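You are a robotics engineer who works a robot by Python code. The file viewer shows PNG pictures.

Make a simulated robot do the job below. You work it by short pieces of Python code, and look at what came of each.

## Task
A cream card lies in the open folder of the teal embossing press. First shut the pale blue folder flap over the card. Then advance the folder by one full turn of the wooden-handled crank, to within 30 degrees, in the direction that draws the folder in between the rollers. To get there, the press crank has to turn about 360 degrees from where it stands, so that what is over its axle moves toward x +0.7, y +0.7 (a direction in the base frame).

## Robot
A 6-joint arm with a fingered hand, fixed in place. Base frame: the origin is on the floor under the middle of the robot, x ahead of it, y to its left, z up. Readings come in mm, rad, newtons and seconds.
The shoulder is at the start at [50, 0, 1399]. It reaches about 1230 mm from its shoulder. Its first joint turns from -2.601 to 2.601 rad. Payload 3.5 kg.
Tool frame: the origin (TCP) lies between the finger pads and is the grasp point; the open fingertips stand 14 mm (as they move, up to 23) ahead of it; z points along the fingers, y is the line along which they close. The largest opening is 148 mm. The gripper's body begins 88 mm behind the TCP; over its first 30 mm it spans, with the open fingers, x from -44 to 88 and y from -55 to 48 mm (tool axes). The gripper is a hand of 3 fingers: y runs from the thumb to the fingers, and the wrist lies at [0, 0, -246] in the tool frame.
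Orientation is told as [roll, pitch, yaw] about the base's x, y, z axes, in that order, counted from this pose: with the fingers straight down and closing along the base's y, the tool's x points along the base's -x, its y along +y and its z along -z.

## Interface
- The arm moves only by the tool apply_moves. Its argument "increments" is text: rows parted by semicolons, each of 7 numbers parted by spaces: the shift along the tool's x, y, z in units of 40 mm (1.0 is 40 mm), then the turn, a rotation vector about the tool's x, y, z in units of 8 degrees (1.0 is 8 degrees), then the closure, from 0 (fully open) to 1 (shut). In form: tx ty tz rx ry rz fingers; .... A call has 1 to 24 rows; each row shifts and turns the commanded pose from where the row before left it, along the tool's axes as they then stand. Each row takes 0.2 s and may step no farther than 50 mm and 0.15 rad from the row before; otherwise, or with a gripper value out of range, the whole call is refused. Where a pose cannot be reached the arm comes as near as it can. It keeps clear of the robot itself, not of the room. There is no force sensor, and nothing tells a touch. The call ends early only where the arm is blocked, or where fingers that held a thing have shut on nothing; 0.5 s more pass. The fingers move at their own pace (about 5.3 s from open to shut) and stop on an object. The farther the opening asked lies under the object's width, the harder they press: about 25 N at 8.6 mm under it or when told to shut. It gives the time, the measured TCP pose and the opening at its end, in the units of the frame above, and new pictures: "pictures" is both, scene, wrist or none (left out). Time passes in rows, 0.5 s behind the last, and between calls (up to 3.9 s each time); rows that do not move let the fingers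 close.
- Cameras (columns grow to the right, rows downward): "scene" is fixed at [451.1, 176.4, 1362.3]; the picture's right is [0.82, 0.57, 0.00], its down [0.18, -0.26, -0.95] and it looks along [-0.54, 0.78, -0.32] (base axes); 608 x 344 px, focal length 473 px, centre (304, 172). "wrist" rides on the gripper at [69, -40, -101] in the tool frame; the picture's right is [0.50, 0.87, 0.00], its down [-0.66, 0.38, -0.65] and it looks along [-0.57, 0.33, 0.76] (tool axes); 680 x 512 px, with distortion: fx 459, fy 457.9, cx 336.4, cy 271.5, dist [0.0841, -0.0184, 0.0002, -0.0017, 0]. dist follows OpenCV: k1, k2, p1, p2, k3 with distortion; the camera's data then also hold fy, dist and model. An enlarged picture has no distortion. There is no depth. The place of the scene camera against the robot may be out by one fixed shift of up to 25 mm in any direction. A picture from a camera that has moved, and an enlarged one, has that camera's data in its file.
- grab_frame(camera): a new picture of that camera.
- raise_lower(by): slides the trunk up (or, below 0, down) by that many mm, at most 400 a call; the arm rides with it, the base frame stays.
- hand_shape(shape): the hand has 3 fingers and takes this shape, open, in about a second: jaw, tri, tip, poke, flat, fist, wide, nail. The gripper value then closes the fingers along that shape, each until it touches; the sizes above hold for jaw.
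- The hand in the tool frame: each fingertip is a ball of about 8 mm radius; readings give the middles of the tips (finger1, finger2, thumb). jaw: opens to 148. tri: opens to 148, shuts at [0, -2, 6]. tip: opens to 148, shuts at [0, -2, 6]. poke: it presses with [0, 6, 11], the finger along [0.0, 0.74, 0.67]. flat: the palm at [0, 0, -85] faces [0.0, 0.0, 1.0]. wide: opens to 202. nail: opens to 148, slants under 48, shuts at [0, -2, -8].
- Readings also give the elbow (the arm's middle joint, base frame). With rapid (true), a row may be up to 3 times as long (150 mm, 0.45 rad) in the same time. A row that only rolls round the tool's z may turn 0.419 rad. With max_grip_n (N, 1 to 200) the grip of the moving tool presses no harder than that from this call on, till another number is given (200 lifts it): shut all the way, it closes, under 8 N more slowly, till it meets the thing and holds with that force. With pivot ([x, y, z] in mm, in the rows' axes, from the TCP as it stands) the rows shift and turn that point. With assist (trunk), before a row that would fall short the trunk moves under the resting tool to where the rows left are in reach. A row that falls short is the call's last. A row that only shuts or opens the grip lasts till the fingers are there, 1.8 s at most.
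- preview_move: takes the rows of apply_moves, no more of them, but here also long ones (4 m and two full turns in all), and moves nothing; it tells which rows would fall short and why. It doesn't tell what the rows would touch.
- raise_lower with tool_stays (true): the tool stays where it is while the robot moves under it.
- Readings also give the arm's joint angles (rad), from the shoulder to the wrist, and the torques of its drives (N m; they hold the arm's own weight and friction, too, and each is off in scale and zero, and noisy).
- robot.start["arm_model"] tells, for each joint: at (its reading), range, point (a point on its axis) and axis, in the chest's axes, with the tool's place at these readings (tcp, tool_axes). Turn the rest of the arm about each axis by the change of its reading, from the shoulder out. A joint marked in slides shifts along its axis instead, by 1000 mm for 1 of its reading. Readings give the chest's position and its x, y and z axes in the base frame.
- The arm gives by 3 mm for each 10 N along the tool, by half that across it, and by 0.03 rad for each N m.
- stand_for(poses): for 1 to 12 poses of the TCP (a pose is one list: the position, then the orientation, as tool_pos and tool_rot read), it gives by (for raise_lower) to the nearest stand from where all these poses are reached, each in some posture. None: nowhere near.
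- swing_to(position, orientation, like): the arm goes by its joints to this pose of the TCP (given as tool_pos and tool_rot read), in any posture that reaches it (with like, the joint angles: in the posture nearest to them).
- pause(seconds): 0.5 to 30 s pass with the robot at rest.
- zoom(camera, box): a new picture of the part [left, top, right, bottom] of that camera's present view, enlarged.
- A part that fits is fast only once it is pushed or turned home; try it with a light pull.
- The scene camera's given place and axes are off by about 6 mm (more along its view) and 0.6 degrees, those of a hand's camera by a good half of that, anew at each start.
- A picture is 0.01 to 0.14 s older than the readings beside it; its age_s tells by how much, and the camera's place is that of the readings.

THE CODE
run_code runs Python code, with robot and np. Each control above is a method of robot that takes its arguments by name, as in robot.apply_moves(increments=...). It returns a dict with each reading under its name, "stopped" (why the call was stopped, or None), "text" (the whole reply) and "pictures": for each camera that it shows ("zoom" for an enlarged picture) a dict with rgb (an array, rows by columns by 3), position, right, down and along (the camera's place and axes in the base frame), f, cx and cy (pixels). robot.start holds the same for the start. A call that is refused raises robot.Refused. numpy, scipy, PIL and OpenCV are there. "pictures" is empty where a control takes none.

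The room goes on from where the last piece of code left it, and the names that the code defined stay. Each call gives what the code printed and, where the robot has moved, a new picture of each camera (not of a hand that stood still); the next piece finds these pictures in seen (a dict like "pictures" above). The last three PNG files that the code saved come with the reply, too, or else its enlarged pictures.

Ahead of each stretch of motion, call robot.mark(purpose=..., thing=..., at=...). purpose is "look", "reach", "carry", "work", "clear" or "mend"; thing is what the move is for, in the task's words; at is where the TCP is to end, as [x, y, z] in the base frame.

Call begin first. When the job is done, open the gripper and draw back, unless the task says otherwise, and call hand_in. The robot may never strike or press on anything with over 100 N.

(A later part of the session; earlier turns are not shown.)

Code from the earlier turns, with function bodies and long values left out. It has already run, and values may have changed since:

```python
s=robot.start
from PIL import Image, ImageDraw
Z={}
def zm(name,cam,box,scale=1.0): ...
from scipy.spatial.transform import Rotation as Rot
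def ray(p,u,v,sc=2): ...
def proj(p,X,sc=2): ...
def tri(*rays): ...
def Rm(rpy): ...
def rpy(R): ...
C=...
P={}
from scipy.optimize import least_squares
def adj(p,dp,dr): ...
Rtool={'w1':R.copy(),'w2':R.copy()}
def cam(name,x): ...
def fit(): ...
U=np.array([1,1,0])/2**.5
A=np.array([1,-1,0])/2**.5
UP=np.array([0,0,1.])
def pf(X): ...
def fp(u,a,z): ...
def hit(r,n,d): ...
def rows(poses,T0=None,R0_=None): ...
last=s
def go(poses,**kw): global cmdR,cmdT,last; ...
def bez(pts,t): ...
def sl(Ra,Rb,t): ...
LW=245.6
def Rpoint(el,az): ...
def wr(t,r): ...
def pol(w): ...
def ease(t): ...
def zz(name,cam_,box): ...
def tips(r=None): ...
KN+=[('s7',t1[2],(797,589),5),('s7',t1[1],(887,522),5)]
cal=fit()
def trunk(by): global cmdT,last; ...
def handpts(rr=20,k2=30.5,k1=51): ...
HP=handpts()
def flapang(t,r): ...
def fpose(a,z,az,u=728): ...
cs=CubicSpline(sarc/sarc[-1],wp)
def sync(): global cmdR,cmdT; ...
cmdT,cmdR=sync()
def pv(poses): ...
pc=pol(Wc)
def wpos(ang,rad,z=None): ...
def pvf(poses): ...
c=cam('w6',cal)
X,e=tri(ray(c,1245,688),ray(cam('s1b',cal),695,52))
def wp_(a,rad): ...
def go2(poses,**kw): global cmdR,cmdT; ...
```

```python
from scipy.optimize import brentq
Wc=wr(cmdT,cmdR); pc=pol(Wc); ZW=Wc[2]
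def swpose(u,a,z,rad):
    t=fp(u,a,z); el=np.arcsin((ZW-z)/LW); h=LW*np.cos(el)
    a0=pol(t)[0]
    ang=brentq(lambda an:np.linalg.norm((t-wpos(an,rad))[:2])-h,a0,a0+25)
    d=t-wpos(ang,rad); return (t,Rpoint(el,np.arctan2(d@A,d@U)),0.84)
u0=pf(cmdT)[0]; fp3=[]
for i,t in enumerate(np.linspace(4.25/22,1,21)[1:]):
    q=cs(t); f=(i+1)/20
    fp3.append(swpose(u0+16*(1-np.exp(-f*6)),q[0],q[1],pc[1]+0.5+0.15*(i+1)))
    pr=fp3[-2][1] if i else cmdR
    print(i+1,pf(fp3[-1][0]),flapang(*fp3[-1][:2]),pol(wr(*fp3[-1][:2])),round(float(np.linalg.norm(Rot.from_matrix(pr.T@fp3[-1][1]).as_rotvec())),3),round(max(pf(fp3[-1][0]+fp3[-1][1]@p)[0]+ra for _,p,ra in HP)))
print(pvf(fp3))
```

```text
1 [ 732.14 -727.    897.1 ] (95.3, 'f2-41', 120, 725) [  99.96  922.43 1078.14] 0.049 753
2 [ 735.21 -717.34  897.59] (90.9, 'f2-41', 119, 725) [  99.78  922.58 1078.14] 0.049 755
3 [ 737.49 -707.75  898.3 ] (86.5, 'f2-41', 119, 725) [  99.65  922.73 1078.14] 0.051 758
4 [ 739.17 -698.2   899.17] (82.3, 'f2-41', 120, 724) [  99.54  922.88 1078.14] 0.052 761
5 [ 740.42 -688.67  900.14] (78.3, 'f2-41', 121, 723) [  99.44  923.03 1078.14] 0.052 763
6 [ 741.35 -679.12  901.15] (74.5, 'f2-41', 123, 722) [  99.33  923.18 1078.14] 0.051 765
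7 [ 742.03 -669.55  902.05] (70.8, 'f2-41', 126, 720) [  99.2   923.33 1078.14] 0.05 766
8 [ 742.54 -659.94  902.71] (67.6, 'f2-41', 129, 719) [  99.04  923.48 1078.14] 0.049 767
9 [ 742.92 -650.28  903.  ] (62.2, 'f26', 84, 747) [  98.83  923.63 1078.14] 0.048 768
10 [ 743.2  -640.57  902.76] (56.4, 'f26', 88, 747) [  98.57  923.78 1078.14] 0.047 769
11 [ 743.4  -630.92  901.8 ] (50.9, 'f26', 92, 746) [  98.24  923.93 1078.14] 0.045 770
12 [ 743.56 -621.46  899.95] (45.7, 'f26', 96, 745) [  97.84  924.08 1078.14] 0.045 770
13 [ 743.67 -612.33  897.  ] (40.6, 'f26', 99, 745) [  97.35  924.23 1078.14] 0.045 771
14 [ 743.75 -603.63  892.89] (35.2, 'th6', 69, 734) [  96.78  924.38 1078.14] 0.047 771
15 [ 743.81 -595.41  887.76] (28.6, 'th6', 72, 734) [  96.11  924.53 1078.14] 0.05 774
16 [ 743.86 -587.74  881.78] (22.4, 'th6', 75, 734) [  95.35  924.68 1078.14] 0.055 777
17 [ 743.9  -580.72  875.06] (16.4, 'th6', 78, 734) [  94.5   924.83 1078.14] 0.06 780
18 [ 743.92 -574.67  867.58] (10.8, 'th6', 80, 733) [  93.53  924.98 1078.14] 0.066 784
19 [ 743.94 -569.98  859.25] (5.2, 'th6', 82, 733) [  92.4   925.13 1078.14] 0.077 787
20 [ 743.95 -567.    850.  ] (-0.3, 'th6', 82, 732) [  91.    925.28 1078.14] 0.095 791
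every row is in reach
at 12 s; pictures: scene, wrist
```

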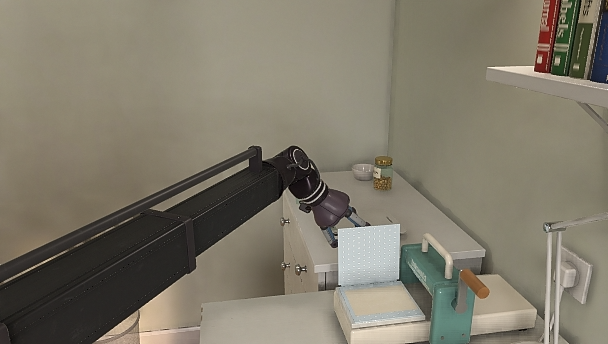

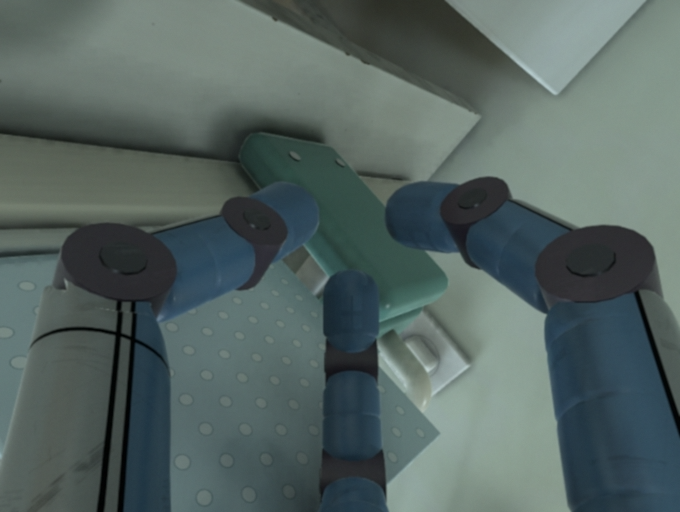

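```python
fp3=[]
for i,t in enumerate(np.linspace(4.25/22,18/22,13)[1:]):
    q=cs(t); f=(t*22-4.25)/17.75
    fp3.append(swpose(u0+36*(1-np.exp(-f*5))*(1-0.6*f),q[0],q[1],pc[1]+0.5+0.2*(i+1)))
    print(i+1,pf(fp3[-1][0]),flapang(*fp3[-1][:2]),pol(wr(*fp3[-1][:2])),round(max(pf(fp3[-1][0]+fp3[-1][1]@p)[0]+ra for _,p,ra in HP)))
robot.mark(purpose='work',thing='pale blue folder flap',at=[float(v) for v in fp3[-1][0]])
r=go2(fp3); rd3=last
zz('s9','scene',[320,200,500,335])
```

```text
1 [ 737.54 -724.18  897.22] (93.9, 'f2-41', 119, 730) [  99.56  922.48 1078.14] 758
2 [ 743.79 -711.75  897.98] (88.1, 'f2-41', 119, 734) [  99.16  922.68 1078.14] 764
3 [ 747.73 -699.41  899.05] (82.6, 'f2-41', 119, 735) [  98.93  922.88 1078.14] 769
4 [ 750.05 -687.1   900.31] (77.3, 'f2-41', 121, 734) [  98.77  923.08 1078.14] 772
5 [ 751.24 -674.77  901.58] (72.5, 'f2-41', 125, 732) [  98.65  923.28 1078.14] 774
6 [ 751.64 -662.38  902.58] (68.1, 'f2-41', 128, 729) [  98.5   923.48 1078.14] 776
7 [ 751.49 -649.92  903.  ] (62.1, 'f26', 84, 757) [  98.3   923.68 1078.14] 776
8 [ 750.96 -637.39  902.53] (54.6, 'f26', 89, 755) [  98.02  923.88 1078.14] 777
9 [ 750.16 -625.03  900.77] (47.7, 'f26', 94, 753) [  97.63  924.08 1078.14] 776
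10 [ 749.17 -613.13  897.31] (41.1, 'f26', 99, 751) [  97.1   924.28 1078.14] 776
11 [ 748.06 -601.93  891.93] (33.8, 'th6', 70, 739) [  96.43  924.48 1078.14] 776
12 [ 746.86 -591.56  884.91] (25.5, 'th6', 73, 737) [  95.6   924.68 1078.14] 778
time_s: 15.4
tool_pos: [107.9, 946.3, 883.1]
tool_rot: [0.662, -0.001, -1.411]
finger_gap: 23.9
shape: jaw
fingertips: [[16.9, 9.9, 5.9], [-16.5, 10.3, 6.0], [0.0, -19.7, 6.3]]
joint angles: [-1.669, 0.0, 0.243, 0.243, -0.661, -1.531, 1.52]
joint torques: [0.35, -0.07, 0.04, 0.04, -0.53, -0.04, -0.01]
elbow: [-33.0, 822.1, 1079.6]
joints allow a turn about the tool's z of: [1.396, -4.538]
trunk travel left (down, up): [-593.0, 377.0]
chest position: [0.7, 0.7, 1077.9]
chest axes: [[1.0, 0.0, 0.0001], [0.0, 1.0, -0.0003], [-0.0001, 0.0003, 1.0]]
stopped None pf [ 745.43 -592.84  883.1 ] err [-1.43 -1.28 -1.81] rot err [ 0.18 -0.17  0.12]
s9 (344, 608, 3) 1204.2 33.9 -71.3 None
at 15 s; pictures: scene, wrist, s9.png
```

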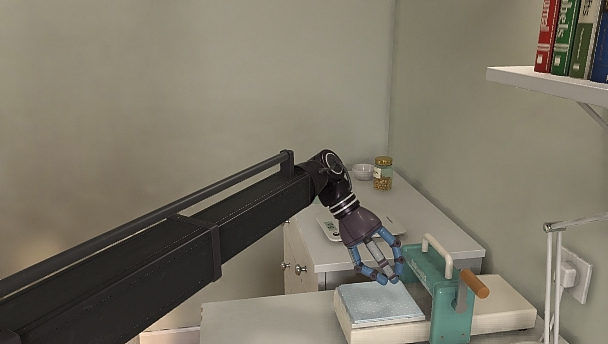

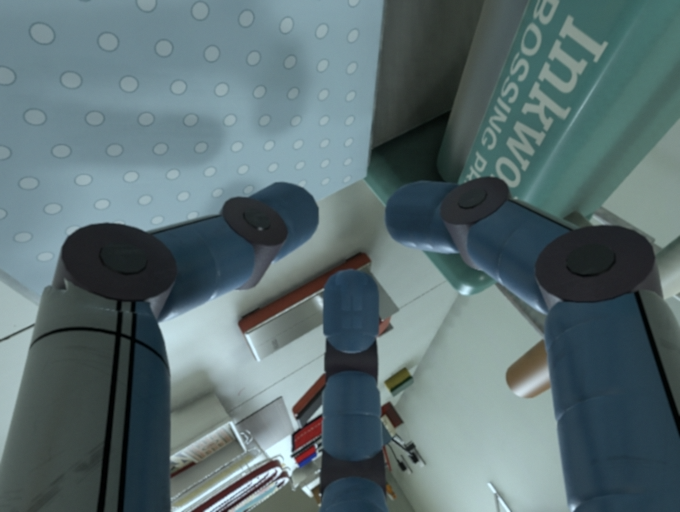

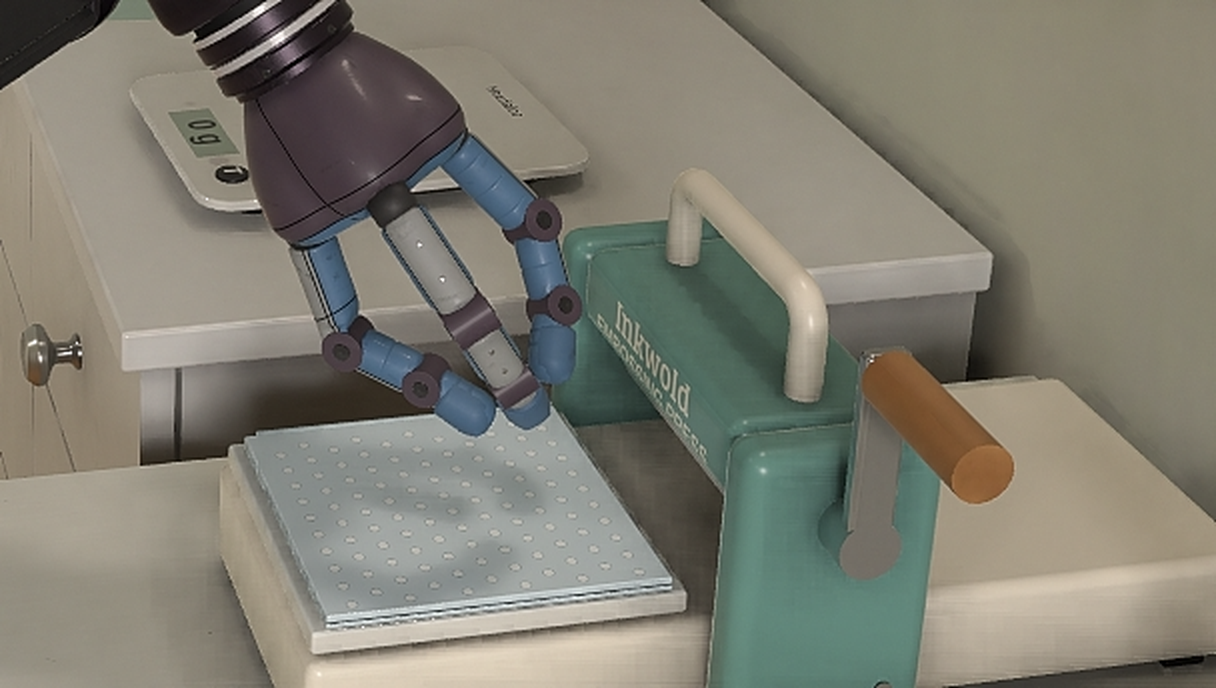

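```python
Z['wB']=seen['wrist']; Rtool['wB']=Rm(last['tool_rot'])
zz('s12','scene',[330,278,431,335])
zz('w9','wrist',[160,235,460,460])
zz('w10','wrist',[340,150,680,405])
Wc=wr(cmdT,cmdR); pc=pol(Wc)
print(pvf([wp_(a,pc[1]) for a in np.arange(95.5,104,.5)]))
print(pvf([wp_(pc[0],r_) for r_ in np.arange(915,700,-10)]))
```

```text
s12 (344, 608, 3) 2844.8 -156.5 -637.7 None
w9 (513, 680, 3) 1051.1 398.2 84.9 None
w10 (513, 680, 3) 927.5 0.9 244.6 None
would fall short: row 3, 4, 5, 6, 7, 8, 9, 10, 11, 12, 13, 14, 15, 16, 17 (row 3: the arm would meet the robot's body; short by 7.0 mm and 0.0 rad; no clear posture reaches the last pose from here; with assist the robot looks for a place from which the rows ar
every row is in reach
at 15 s; pictures: scene, wrist, s12.png, w9.png, w10.png
```

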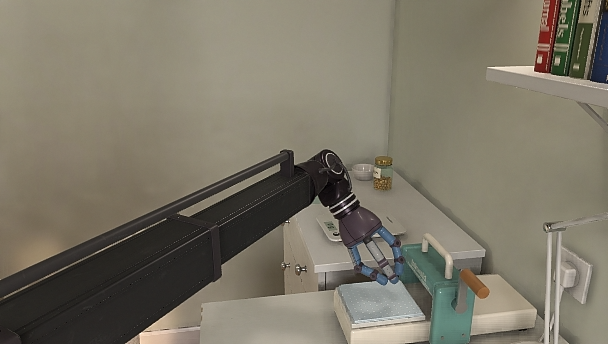

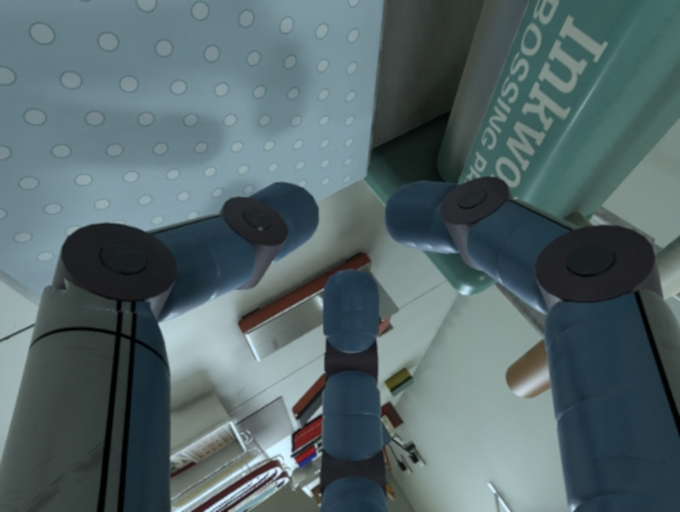

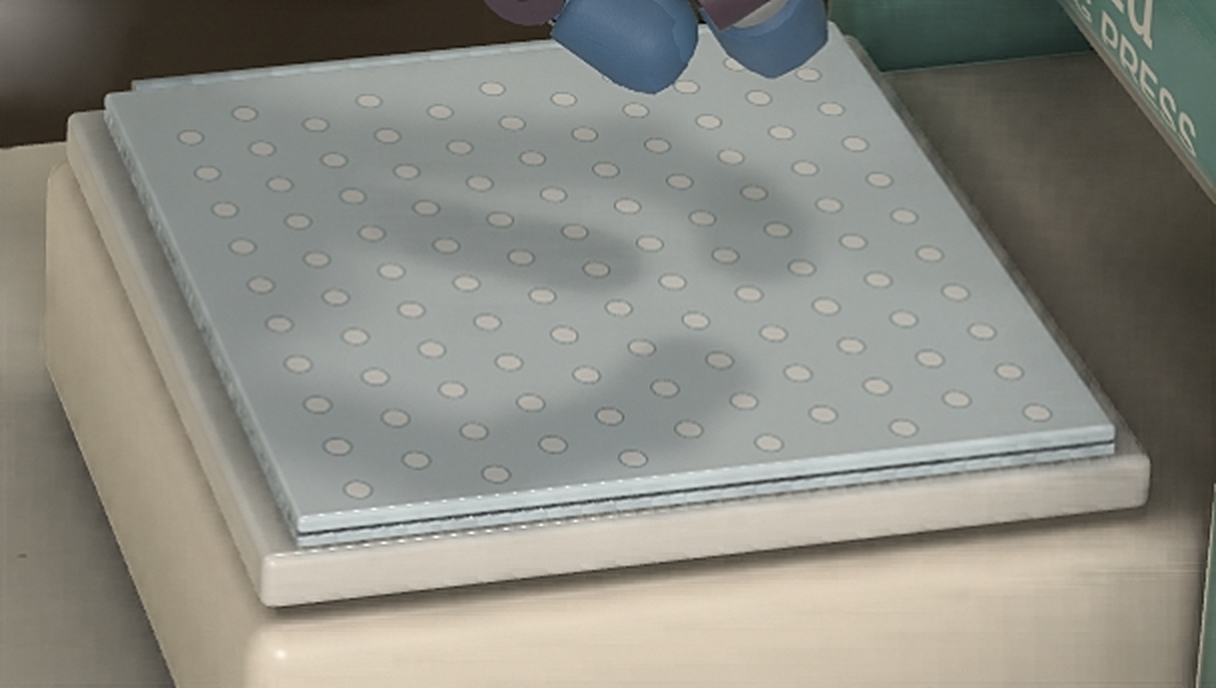

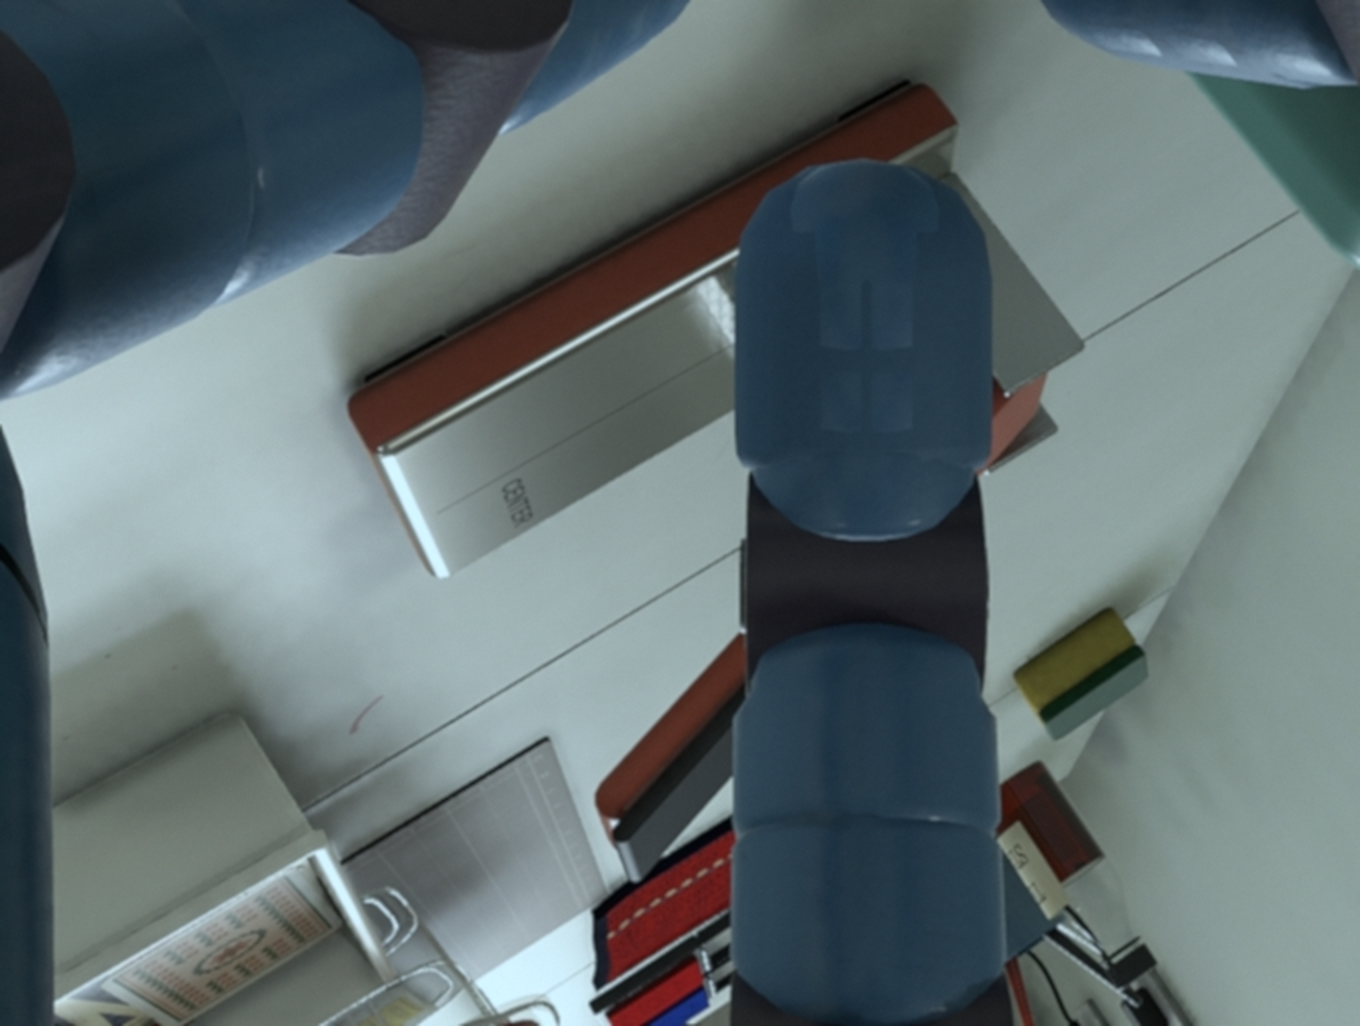

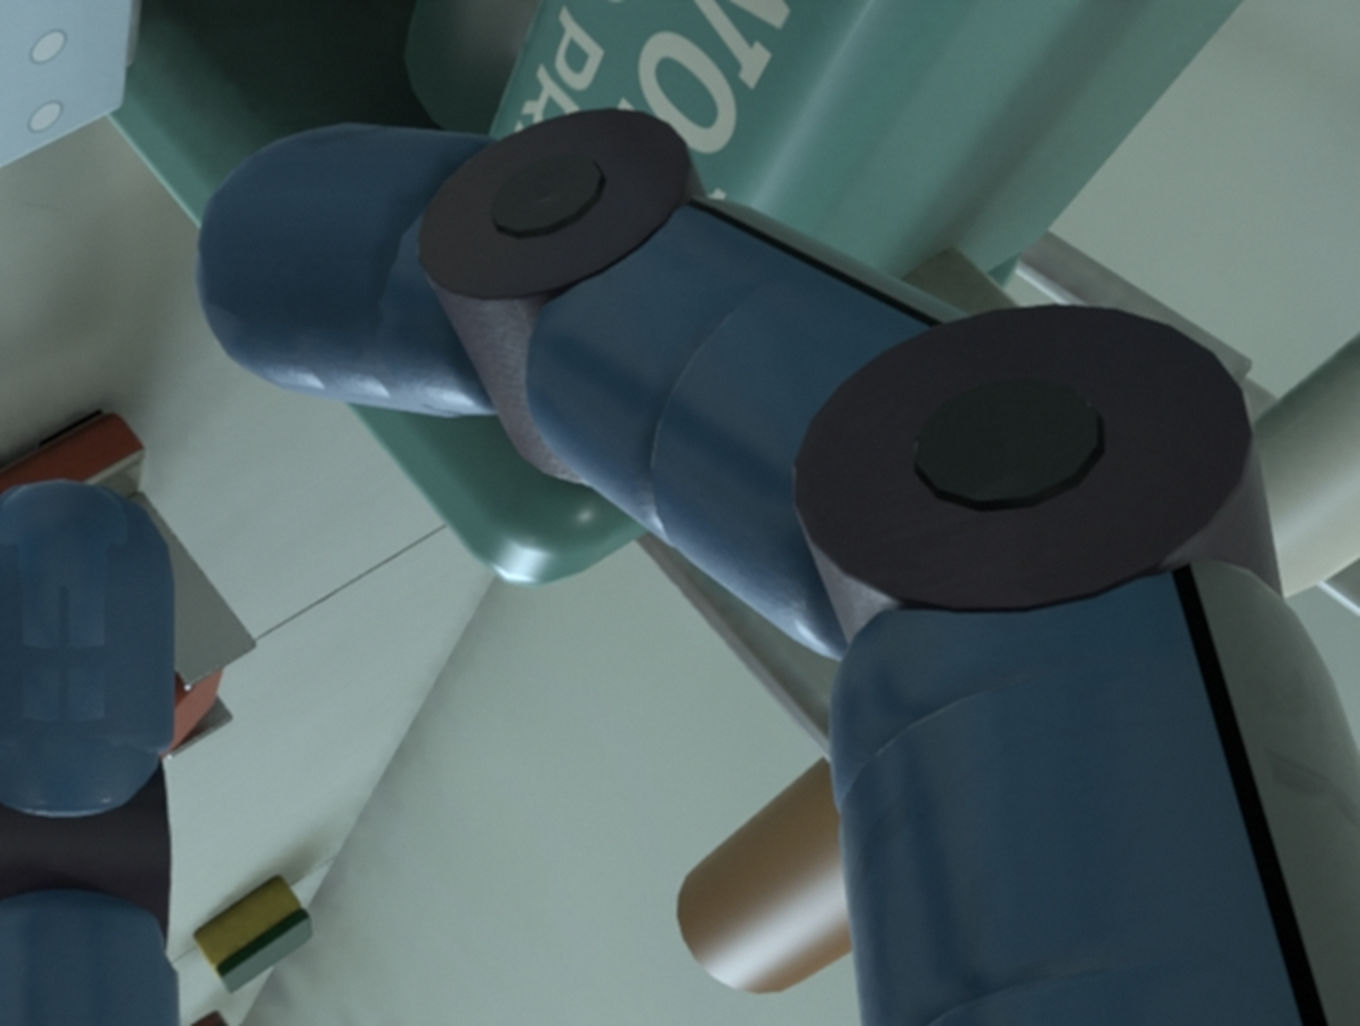

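```python
t3=tips(rd3)
Z['s9c']=Z['s9']
KN+=[('s9c',t3[2],(474,413),5)]
C['htip']+=(('w10',738,930),)
C['lever1']=(('w3',343,335),('w9',617,832))
C['lever2']=(('w3',207,360),('w9',637,878))
C['pbase1']=(('w3',394,114),('w9',383,452))
C['pbase2']=(('w3',155,157),('w9',441,574))
C['pbase3']=(('w3',480,364),('w9',955,125))
C['pbrack']=(('w3',441,485),('w9',1083,345))
C['flapfi']=(('s12',1114,426),('w10',122,104))
cal=fit()
for k in P: print(k,pf(P[k]))
Z['w0']=s['pictures']['wrist']; Rtool['w0']=Rtool['w1']
X,e=tri(ray(cam('w0',cal),260,316,1),ray(cam('w9',cal),320,835)); print('box',pf(X),e)
c=cam('w3',cal)
for zt in (770,775,780):
    pts=np.array([pf(hit(ray(c,*uv),UP,zt))[:2] for uv in((518,500),(560,420),(640,375),(735,356),(840,365),(920,405),(962,490),(935,555),(870,603),(680,634),(590,610),(540,565))])
    so=least_squares(lambda x:np.linalg.norm(pts-x[:2],axis=1)-x[2],[970,-400,80]); 
    c2=cam('w4',cal)
    pts=np.array([pf(hit(ray(c2,*uv),UP,zt))[:2] for uv in((480,305),(585,335),(660,410),(682,490),(650,600),(560,690),(420,752),(215,750),(130,700),(82,600))])
    so2=least_squares(lambda x:np.linalg.norm(pts-x[:2],axis=1)-x[2],[970,-400,80]); print(zt,so.x,so2.x)
cw=cam('w3',cal); c4=cam('s4',cal)
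o,d1=ray(cw,765,610);_,d2=ray(cw,930,1020);n=np.cross(d1,d2);n/=np.linalg.norm(n)
for uv in((932,680),(945,175)): print('pole',pf(hit(ray(c4,*uv),n,n@o)))
c2=cam('w2',cal)
print('hub inner',pf(hit(ray(c2,680,182),UP,868-6)), 'handle edges',[pf(hit(ray(c2,*uv),U,844)) for uv in((238,694),(270,857),(686,636),(720,800))])
```

```text
cost 12.882954506222838 scene [-7.22 -4.68  6.58] [0.15 0.41 0.36] wrist [ 1.33 -3.04 -2.05] [-0.03 -0.25  0.38]
card_ho [ 16.15 926.81 824.98] [0.98 1.5  1.31]
card_hi [ 105.49 1015.33  825.07] [0.98 1.72 1.3 ]
card_fi [167.6  952.57 825.16] [0.88 1.59 1.3 ]
card_fo [ 78.01 864.05 825.09] [0.84 1.33 1.3 ]
fold_fo [ 86.65 845.09 823.99] [1.2  2.04 2.12]
fold_fi [182.27 939.47 824.76] [1.35 2.33 2.07]
flap_bo [ -2.24 934.94 829.16] [1.25 2.75 2.4 ]
flap_bi [  92.62 1028.3   829.34] [1.39 3.01 2.3 ]
htip [295.25 896.34 936.92] [0.88 1.04 1.09]
hbase [252.64 940.21 936.78] [1.02 1.62 1.34]
hub [252.8  940.14 867.21] [1.05 1.72 1.5 ]
carryfoot [211.8  981.8  897.29] [1.   1.33 1.28]
socket [ 433.55 1109.22  850.24] [1.82 1.89 1.93]
socket2 [ 375.49 1167.46  850.71] [3.06 2.24 2.59]
crackend [ 443.66 1079.51  760.94] [3.4  2.17 3.19]
lampknob [393.05 961.69 806.22] [2.71 1.7  2.66]
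lampfoot [403.3  972.14 784.81] [2.83 1.76 2.82]
bedcorner [ 356.3  1106.71  810.68] [1.35 1.77 1.7 ]
lever1 [291.4  725.9  859.42] [1.41 1.41 1.41]
lever2 [320.5  696.7  860.91] [1.47 1.42 1.44]
pbase1 [275.89 736.87 778.51] [1.5  1.5  1.68]
pbase2 [331.65 680.55 777.89] [1.66 1.54 1.74]
pbase3 [370.   830.33 777.6 ] [2.18 1.4  1.79]
pbrack [380.95 818.09 826.78] [2.09 1.37 1.57]
flapfi [181.9  940.98 828.  ] [1.13 1.19 1.28]
card_ho [ 666.77 -643.93  824.98]
card_hi [ 792.53 -643.35  825.07]
card_fi [ 792.08 -555.06  825.16]
card_fo [ 666.13 -555.82  825.09]
fold_fo [ 658.84 -536.3   823.99]
fold_fi [ 793.19 -535.42  824.76]
flap_bo [ 659.52 -662.68  829.16]
flap_bi [ 792.61 -661.63  829.34]
htip [ 842.59 -425.04  936.92]
hbase [ 843.48 -486.18  936.78]
hub [ 843.53 -486.02  867.21]
carryfoot [ 844.   -544.47  897.29]
socket [1090.91 -477.77  850.24]
socket2 [1091.03 -560.01  850.71]
crackend [1077.05 -449.62  760.94]
lampknob [ 957.95 -402.09  806.22]
lampfoot [ 972.58 -402.23  784.81]
bedcorner [1034.5  -530.62  810.68]
lever1 [ 719.34 -307.24  859.42]
lever2 [ 719.27 -266.01  860.91]
pbase1 [ 716.13 -325.96  778.51]
pbase2 [ 715.73 -246.7   777.89]
pbase3 [ 848.77 -325.5   777.6 ]
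pbrack [ 847.84 -309.1   826.78]
flapfi [ 794.   -536.75  828.  ]
box [ 662.76 -194.34  799.86] [0.5, 0.5]
770 [ 972.67 -402.02   90.38] [ 974.71 -400.53   87.7 ]
775 [ 964.97 -402.29   89.45] [ 971.16 -404.96   86.82]
780 [ 957.28 -402.55   88.52] [ 967.6  -409.4    85.95]
pole [ 963.41 -408.01  836.14]
pole [ 962.05 -443.86 1026.39]
hub inner [ 830.57 -502.81  862.  ] handle edges [array([ 844.  , -425.69,  924.29]), array([ 844.  , -425.57,  948.25]), array([ 844.  , -487.16,  924.48]), array([ 844.  , -485.56,  948.21])]
at 15 s; pictures: none, as the robot has not moved
```

```python
HU,HZ,CR=843.2,867.1,69.8
def boxd(Q,lo,hi): 
    d=np.maximum(np.array(lo)-Q,Q-np.array(hi)); return np.linalg.norm(np.maximum(d,0),axis=1)+np.minimum(d.max(1),0)
def segd(Q,a,b):
    a=np.array(a,float);b=np.array(b,float); t=np.clip((Q-a)@(b-a)/((b-a)@(b-a)),0,1); return np.linalg.norm(Q-a-t[:,None]*(b-a),axis=1)
MP=np.array([U,A,UP])
def clear(t,r,th=None,hp=None,handle=False):
    hp=hp or HP
    Q=(t+np.array([p for _,p,_ in hp])@r.T)@MP.T; ra=np.array([x for _,_,x in hp]); D={}
    D['table']=Q[:,2]-760.5
    d=np.c_[np.linalg.norm(Q[:,:2]-[973,-402],axis=1)-88,Q[:,2]-781]; D['lbase']=np.linalg.norm(np.maximum(d,0),axis=1)
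    D['pole']=segd(Q,(962,-402,800),(962,-445,1035))-6
    D['punch']=np.minimum.reduce([boxd(Q,(716,-327,760),(850,-246,779))]+[boxd(Q,(u_,-310,760),(u_+13,-263,861-(u_-717)*0.26)) for u_ in range(717,846,13)])
    D['press']=np.minimum.reduce([boxd(Q,(812,-695,760),(876,-503,900)),boxd(Q,(652,-668,760),(1035,-529,829)),boxd(Q,(836,-660,890),(852,-536,950))])
    if th is not None:
        hc=(HU+CR*np.sin(th),HZ+CR*np.cos(th))
        dd=segd(Q*[1,0,1],(HU,0,HZ),(hc[0],0,hc[1]))-10
        D['crank']=np.hypot(np.maximum(dd,0),np.maximum(np.maximum(Q[:,1]+486,-494-Q[:,1]),0))
        if handle:
            dd=np.hypot(Q[:,0]-hc[0],Q[:,2]-hc[1])-10.3
            D['handle']=np.hypot(np.maximum(dd,0),np.maximum(np.maximum(Q[:,1]+425,-486-Q[:,1]),0))
    return {k:float((v-ra).min()) for k,v in D.items()}
def cpose(th,phi,psi,zw,ag,g=0.84,gp=(0,-2.5,6),back=0,rad=None):
    rad=CR if rad is None else rad
    G=fp(HU+rad*np.sin(th),ag+back,HZ+rad*np.cos(th)); phi=np.radians(phi)
    def mk(b):
        e=U*np.cos(b)-UP*np.sin(b); l=U*np.sin(b)+UP*np.cos(b); z=-A*np.cos(phi)+e*np.sin(phi)
        r=np.column_stack([np.cross(l,z),l,z])@Rot.from_euler('z',psi,degrees=True).as_matrix()
        return G-r@np.array(gp),r
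    b=brentq(lambda b:wr(*mk(b))[2]-zw,-1.2,np.pi/2)
    return mk(b)+(g,)
for phi,zw in((40,945),(42,955),(45,955),(45,965),(50,965),(50,975),(55,985)):
    for psi in (0,60):
        for ag in (-455,):
            m={}
            for th in np.radians(np.arange(0,360,7.5)):
                t_,r_,_=cpose(th,phi,psi,zw,ag,gp=(0,-2.5,6) if psi==0 else (2.2,1.25,6))
                for k,v in clear(t_,r_,th).items(): m[k]=min(m.get(k,999),round(v))
            print(phi,zw,psi,ag,m)
```

```text
40 945 0 -455 {'table': 21, 'lbase': 9, 'pole': 19, 'punch': 15, 'press': 28, 'crank': 11}
40 945 60 -455 {'table': 11, 'lbase': 9, 'pole': 29, 'punch': 14, 'press': 28, 'crank': 11}
42 955 0 -455 {'table': 21, 'lbase': 9, 'pole': 19, 'punch': 21, 'press': 28, 'crank': 11}
42 955 60 -455 {'table': 12, 'lbase': 10, 'pole': 28, 'punch': 21, 'press': 28, 'crank': 11}
45 955 0 -455 {'table': 20, 'lbase': 11, 'pole': 22, 'punch': 24, 'press': 27, 'crank': 10}
45 955 60 -455 {'table': 12, 'lbase': 9, 'pole': 32, 'punch': 23, 'press': 27, 'crank': 10}
45 965 0 -455 {'table': 21, 'lbase': 9, 'pole': 20, 'punch': 28, 'press': 27, 'crank': 10}
45 965 60 -455 {'table': 13, 'lbase': 10, 'pole': 28, 'punch': 27, 'press': 27, 'crank': 10}
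50 965 0 -455 {'table': 19, 'lbase': 12, 'pole': 24, 'punch': 33, 'press': 26, 'crank': 9}
50 965 60 -455 {'table': 12, 'lbase': 10, 'pole': 34, 'punch': 32, 'press': 26, 'crank': 9}
50 975 0 -455 {'table': 21, 'lbase': 11, 'pole': 23, 'punch': 36, 'press': 26, 'crank': 9}
50 975 60 -455 {'table': 13, 'lbase': 11, 'pole': 30, 'punch': 35, 'press': 26, 'crank': 9}
55 985 0 -455 {'table': 21, 'lbase': 12, 'pole': 25, 'punch': 46, 'press': 25, 'crank': 8}
55 985 60 -455 {'table': 14, 'lbase': 11, 'pole': 32, 'punch': 43, 'press': 25, 'crank': 8}
at 15 s; pictures: none, as the robot has not moved
```

```python
PHI,ZC,AG=45,960.0,-453
ZW=wr(cmdT,cmdR)[2]; DZ=ZW-ZC
pre=cpose(0,PHI,0,ZC,AG,g=0.64,back=52)
HPo=handpts(35,43,57)
Wa=pol(wr(cmdT,cmdR)); Wb=pol(wr(pre[0],pre[1])); print(Wa,Wb,pf(pre[0]),DZ)
tp=[]
for t in np.linspace(0,1,19)[1:]:
    e=0.3*t+0.7*ease(t); er=e*(1-np.exp(-e/0.15))/(1-np.exp(-1/0.15))
    r_=sl(cmdR,pre[1],e); w_=wpos(Wa[0]+(Wb[0]-Wa[0])*e,Wa[1]+(Wb[1]-Wa[1])*er,ZW)
    tp.append((w_+LW*r_[:,2],r_,0.64)); cl=clear(tp[-1][0],r_,0,HPo,True)
    print(pf(tp[-1][0]),pol(w_),{k:round(v) for k,v in cl.items() if v<100})
print(pvf(tp))
for dz in np.linspace(DZ,0,7): print(round(dz),{k:round(v) for k,v in clear(pre[0]+[0,0,dz],pre[1],0,HPo,True).items() if v<60})
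```

```text
[  95.6   924.68 1078.14] [ 67.24 680.73 960.  ] [ 839.28 -396.76  939.87] 118.14399217466962
[ 760.81 -588.65  887.14] [  94.95  923.89 1078.14] {'table': 91, 'press': 11, 'crank': 87}
[ 779.65 -582.6   890.77] [  93.97  920.23 1078.14] {'table': 95, 'press': -7, 'crank': 68, 'handle': 82}
[ 800.89 -572.88  895.93] [  92.71  912.42 1078.14] {'table': 99, 'press': -4, 'crank': 46, 'handle': 59}
[ 822.58 -559.9   902.73] [  91.2   900.29 1078.14] {'press': -16, 'crank': 23, 'handle': 34}
[ 843.3  -544.72  911.25] [  89.49  884.59 1078.14] {'press': -22, 'crank': 1, 'handle': 8}
[ 862.02 -528.55  921.47] [  87.61  866.45 1078.14] {'press': -17, 'crank': -7, 'handle': -8}
[ 877.87 -512.39  933.27] [  85.62  846.95 1078.14] {'pole': 75, 'press': -6, 'crank': 18, 'handle': 13}
[ 890.12 -496.87  946.37] [  83.54  826.91 1078.14] {'pole': 53, 'press': 6, 'crank': 0, 'handle': 9}
[ 898.23 -482.29  960.44] [  81.42  806.91 1078.14] {'pole': 37, 'press': 24, 'crank': -8, 'handle': -10}
[ 901.9  -468.72  975.03] [  79.3   787.33 1078.14] {'pole': 27, 'press': 44, 'crank': 10, 'handle': -10}
[ 901.17 -456.09  989.65] [  77.22  768.48 1078.14] {'pole': 27, 'press': 63, 'crank': 28, 'handle': -5}
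[ 896.43 -444.35 1003.8 ] [  75.22  750.63 1078.14] {'pole': 34, 'press': 81, 'crank': 45, 'handle': 6}
[ 888.4  -433.47 1017.03] [  73.35  734.05 1078.14] {'pole': 45, 'press': 97, 'crank': 60, 'handle': 18}
[ 878.11 -423.48 1028.93] [  71.64  719.02 1078.14] {'pole': 59, 'crank': 72, 'handle': 33}
[ 866.77 -414.55 1039.2 ] [  70.13  705.85 1078.14] {'pole': 73, 'crank': 82, 'handle': 46}
[ 855.66 -406.9  1047.58] [  68.87  694.86 1078.14] {'pole': 87, 'crank': 92, 'handle': 57}
[ 846.1  -400.85 1053.9 ] [  67.89  686.37 1078.14] {'pole': 99, 'crank': 100, 'handle': 65}
[ 839.28 -396.76 1058.02] [  67.24  680.73 1078.14] {'handle': 71}
every row is in reach
118 {}
98 {'handle': 52}
79 {'handle': 35}
59 {'handle': 21}
39 {'handle': 16}
20 {'handle': 16}
0 {'punch': 47, 'crank': 58, 'handle': 11}
at 15 s; pictures: scene, wrist
```

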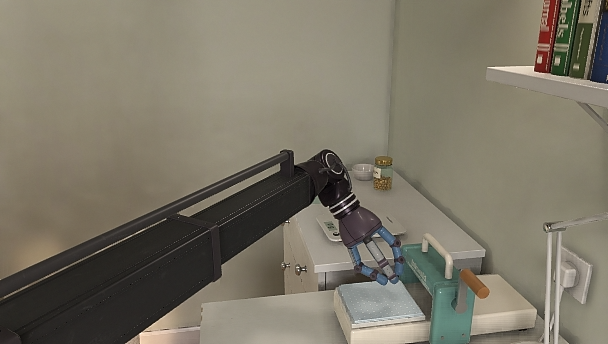

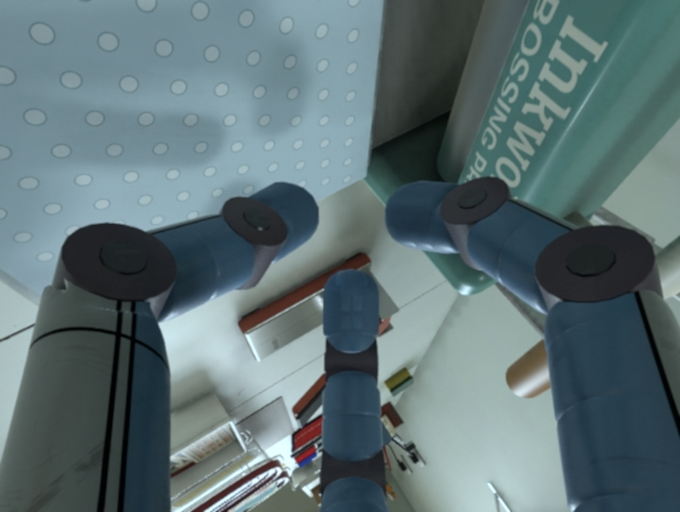

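```python
def azel(r): z=r[:,2]; return np.arctan2(z@A,z@U),np.arcsin(-z[2])
az0,el0=azel(cmdR); az1,el1=azel(pre[1]); roll1=Rot.from_matrix(Rpoint(el1,az1).T@pre[1]).as_rotvec()[2]
ctrl=[cmdT.copy(),fp(762,-530,900),fp(752,-410,1000),pre[0]+[0,0,DZ]]
tp=[]; pr=(cmdT,cmdR)
for t in np.linspace(0,1,19)[1:]:
    e=0.5*t+0.5*ease(t); t_=bez(ctrl,e); ea=e*(1-np.exp(-e/0.2))/(1-np.exp(-5))
    r_=Rpoint(np.arcsin((ZW-t_[2])/LW),az0+(az1-az0)*ea)@Rot.from_euler('z',roll1*e).as_matrix()
    tp.append((t_,r_,0.64)); cl=clear(t_,r_,0,HPo,True)
    print(pf(t_),pol(wr(t_,r_)),round(float(np.linalg.norm(Rot.from_matrix(pr[1].T@r_).as_rotvec())),3),{k:round(v) for k,v in cl.items() if v<80}); pr=tp[-1]
print(pvf(tp))
```

```text
[ 748.25 -585.43  886.63] [  95.42  919.64 1078.14] 0.012 {'press': 23}
[ 749.81 -577.27  889.5 ] [  95.21  910.23 1078.14] 0.029 {'press': 22}
[ 751.45 -567.08  893.83] [  94.98  895.54 1078.14] 0.051 {'press': 22}
[ 753.13 -554.94  899.85] [  94.67  875.29 1078.14] 0.073 {'press': 22, 'crank': 75}
[ 754.9  -541.05  907.71] [  94.23  849.76 1078.14] 0.093 {'press': 26, 'crank': 68, 'handle': 72}
[ 756.88 -525.75  917.38] [  93.56  819.91 1078.14] 0.108 {'press': 32, 'crank': 62, 'handle': 63}
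[ 759.24 -509.45  928.75] [  92.57  787.28 1078.14] 0.118 {'press': 42, 'crank': 57, 'handle': 56}
[ 762.21 -492.69  941.53] [  91.17  753.89 1078.14] 0.125 {'press': 50, 'crank': 53, 'handle': 52}
[ 766.02 -476.04  955.37] [  89.3   722.   1078.14] 0.127 {'press': 58, 'crank': 54, 'handle': 51}
[ 770.86 -460.09  969.82] [  86.97  693.85 1078.14] 0.126 {'press': 67, 'crank': 60, 'handle': 53}
[ 776.88 -445.37  984.42] [  84.24  671.37 1078.14] 0.123 {'press': 79, 'crank': 69, 'handle': 57}
[ 784.13 -432.35  998.69] [  81.24  655.83 1078.14] 0.118 {'crank': 72, 'handle': 52}
[ 792.54 -421.34 1012.19] [  78.17  647.71 1078.14] 0.11 {'crank': 78, 'handle': 49}
[ 801.87 -412.53 1024.54] [  75.23  646.54 1078.14] 0.102 {'handle': 51}
[ 811.77 -405.89 1035.46] [  72.59  651.13 1078.14] 0.091 {'handle': 55}
[ 821.74 -401.28 1044.75] [  70.35  659.7  1078.14] 0.08 {'handle': 60}
[ 831.13 -398.37 1052.28] [  68.56  670.25 1078.14] 0.067 {'handle': 66}
[ 839.28 -396.76 1058.02] [  67.24  680.73 1078.14] 0.052 {'handle': 71}
every row is in reach
at 15 s; pictures: scene, wrist
```

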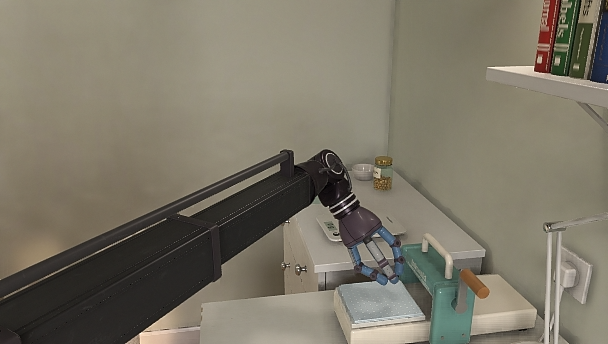

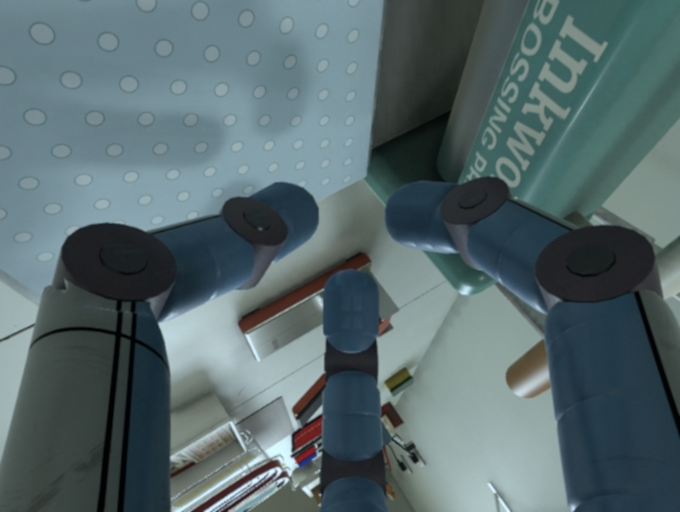

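```python
ctrl=[cmdT.copy(),fp(764,-530,888),fp(752,-410,990),pre[0]+[0,0,DZ]]
tp=[]; pr=(cmdT,cmdR); mn=999; mr=0
for t in np.linspace(0,1,20)[1:]:
    e=0.5*t+0.5*ease(t); t_=bez(ctrl,e); ea=e*(1-np.exp(-e/0.35))/(1-np.exp(-1/0.35))
    r_=Rpoint(np.arcsin((ZW-t_[2])/LW),az0+(az1-az0)*ea)@Rot.from_euler('z',roll1*e).as_matrix()
    tp.append((t_,r_,0.64)); mn=min(mn,min(clear(t_,r_,0,HPo,True).values())); mr=max(mr,np.linalg.norm(Rot.from_matrix(pr[1].T@r_).as_rotvec())); pr=tp[-1]
ok=pvf(tp); print(mn,mr,ok)
assert mn>15 and mr<0.148 and ok.startswith('every')
grasp=cpose(0,PHI,0,ZC,AG)
robot.mark(purpose='reach',thing='wooden-handled crank',at=[float(v) for v in grasp[0]])
r=go2(tp)
if not r['stopped']:
    rd4=last; Z['wC']=robot.grab_frame(camera='wrist')['pictures']['wrist']; Rtool['wC']=Rm(last['tool_rot'])
    Image.fromarray(Z['wC']['rgb']).save('wC.png')
    trunk(-DZ); rd5=last
    zz('s13','scene',[410,240,590,342])
```

```text
19.80520950898064 0.12576836054021373 every row is in reach
time_s: 20.0
tool_pos: [313.3, 873.9, 1056.0]
tool_rot: [1.483, 0.08, -0.007]
finger_gap: 53.1
shape: jaw
fingertips: [[29.9, 17.0, 5.5], [-29.5, 17.4, 6.0], [0.1, -34.3, 5.8]]
joint angles: [-1.176, 0.0, 0.12, 0.12, 1.349, -0.403, -1.288]
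joint torques: [0.53, -0.05, -0.29, -0.39, 0.45, 0.14, -0.02]
elbow: [274.7, 537.6, 1078.4]
joints allow a turn about the tool's z of: [4.189, -1.571]
trunk travel left (down, up): [-593.0, 377.0]
chest position: [0.6, 0.6, 1077.9]
chest axes: [[1.0, 0.0, 0.0002], [0.0, 1.0, -0.0002], [-0.0002, 0.0002, 1.0]]
stopped None pf [ 839.48 -396.4  1056.  ] err [ 0.2   0.35 -2.02] rot err [ 0.3  -0.22 -0.1 ]
time_s: 21.9
tool_pos: [313.0, 873.7, 940.0]
tool_rot: [1.485, 0.082, -0.007]
finger_gap: 53.1
shape: jaw
fingertips: [[29.9, 17.0, 5.5], [-29.5, 17.4, 6.0], [0.1, -34.3, 5.8]]
joint angles: [-1.175, 0.0, 0.12, 0.12, 1.353, -0.403, -1.29]
joint torques: [-0.48, -0.07, 0.1, 0.11, 0.29, 0.31, 0.06]
elbow: [272.5, 538.7, 960.0]
trunk travel left (down, up): [-475.0, 495.0]
chest position: [-0.5, 0.3, 961.0]
chest axes: [[1.0, 0.0, 0.0001], [0.0, 1.0, -0.0001], [-0.0001, 0.0001, 1.0]]
err [-0.15  0.28  0.13]
s13 (344, 608, 3) 1593.8 -357.0 -229.3 None
at 22 s; pictures: scene, wrist, wC.png, s13.png
```

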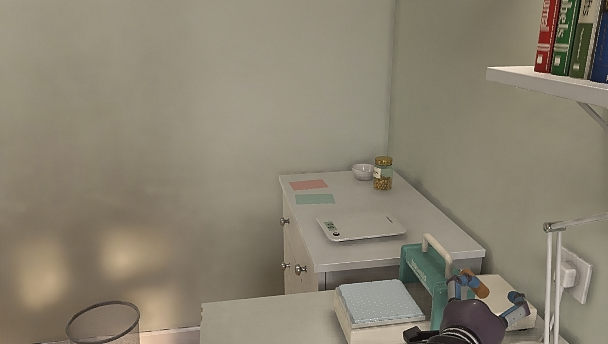

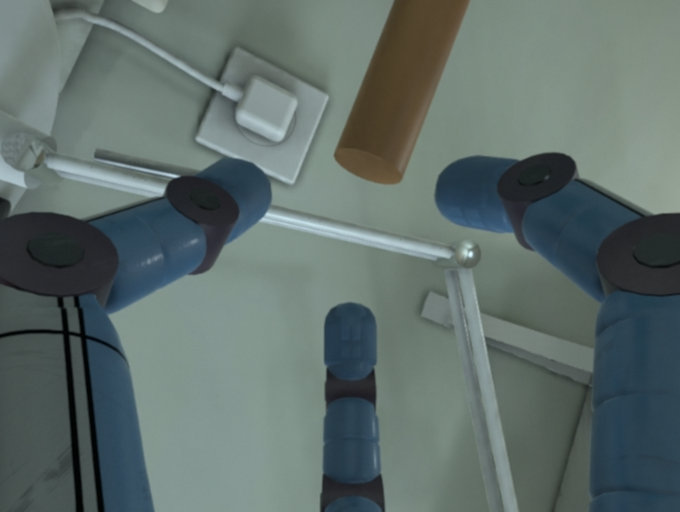

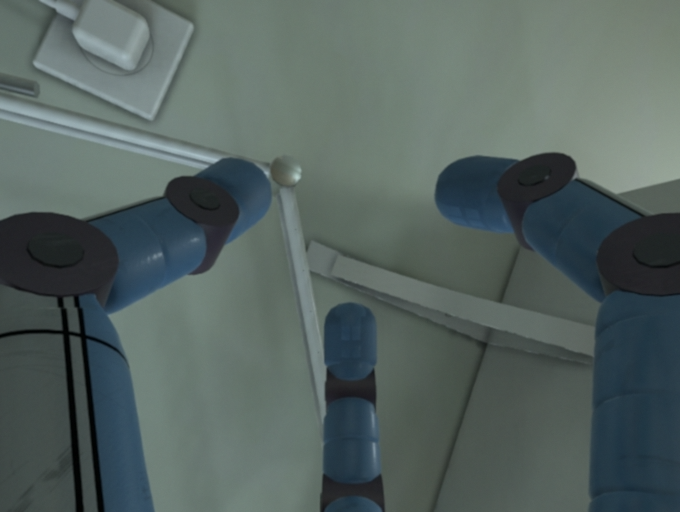

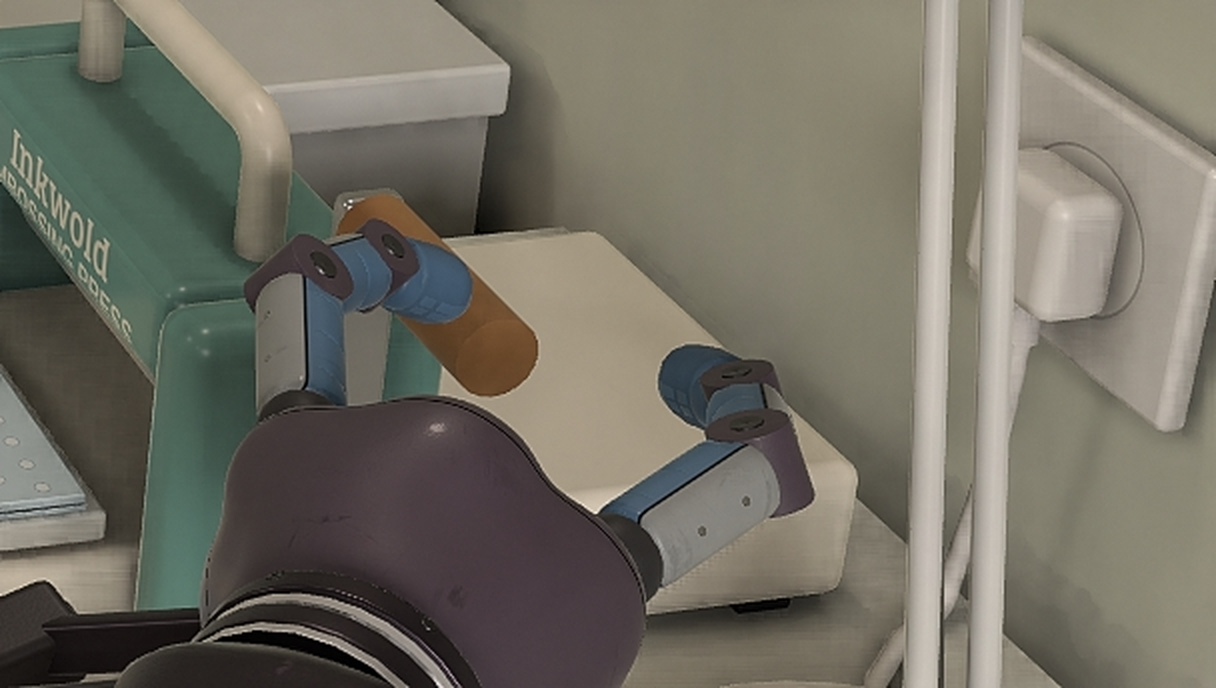

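```python
Z['wD']=seen['wrist']; Rtool['wD']=Rm(last['tool_rot'])
p=zz('w11','wrist',[150,50,570,365])
def overlay(name,th,extra=True,sc=2):
    c=cam(name,cal); im=Image.fromarray(Z[name]['rgb']); im=im.resize((im.width*sc,im.height*sc),Image.LANCZOS); d=ImageDraw.Draw(im)
    for a_ in(-425,-455,-486):
        pts=[tuple(proj(c,fp(HU+CR*np.sin(th)+10.3*np.cos(q),a_,HZ+CR*np.cos(th)+10.3*np.sin(q)),sc)) for q in np.linspace(0,2*np.pi,40)]
        d.line(pts,fill=(255,255,0),width=1)
    for t_ in tips():
        u_,v_=proj(c,t_,sc); rr=8*c['f']*sc/((t_-c['position'])@c['along']); d.ellipse([u_-rr,v_-rr,u_+rr,v_+rr],outline=(255,0,0))
    im.save(name+'.png')
overlay('w11',0); overlay('s13',0)
```

```text
w11 (513, 680, 3) 756.3 302.1 359.3 None
at 22 s; pictures: w11.png, s13.png
```

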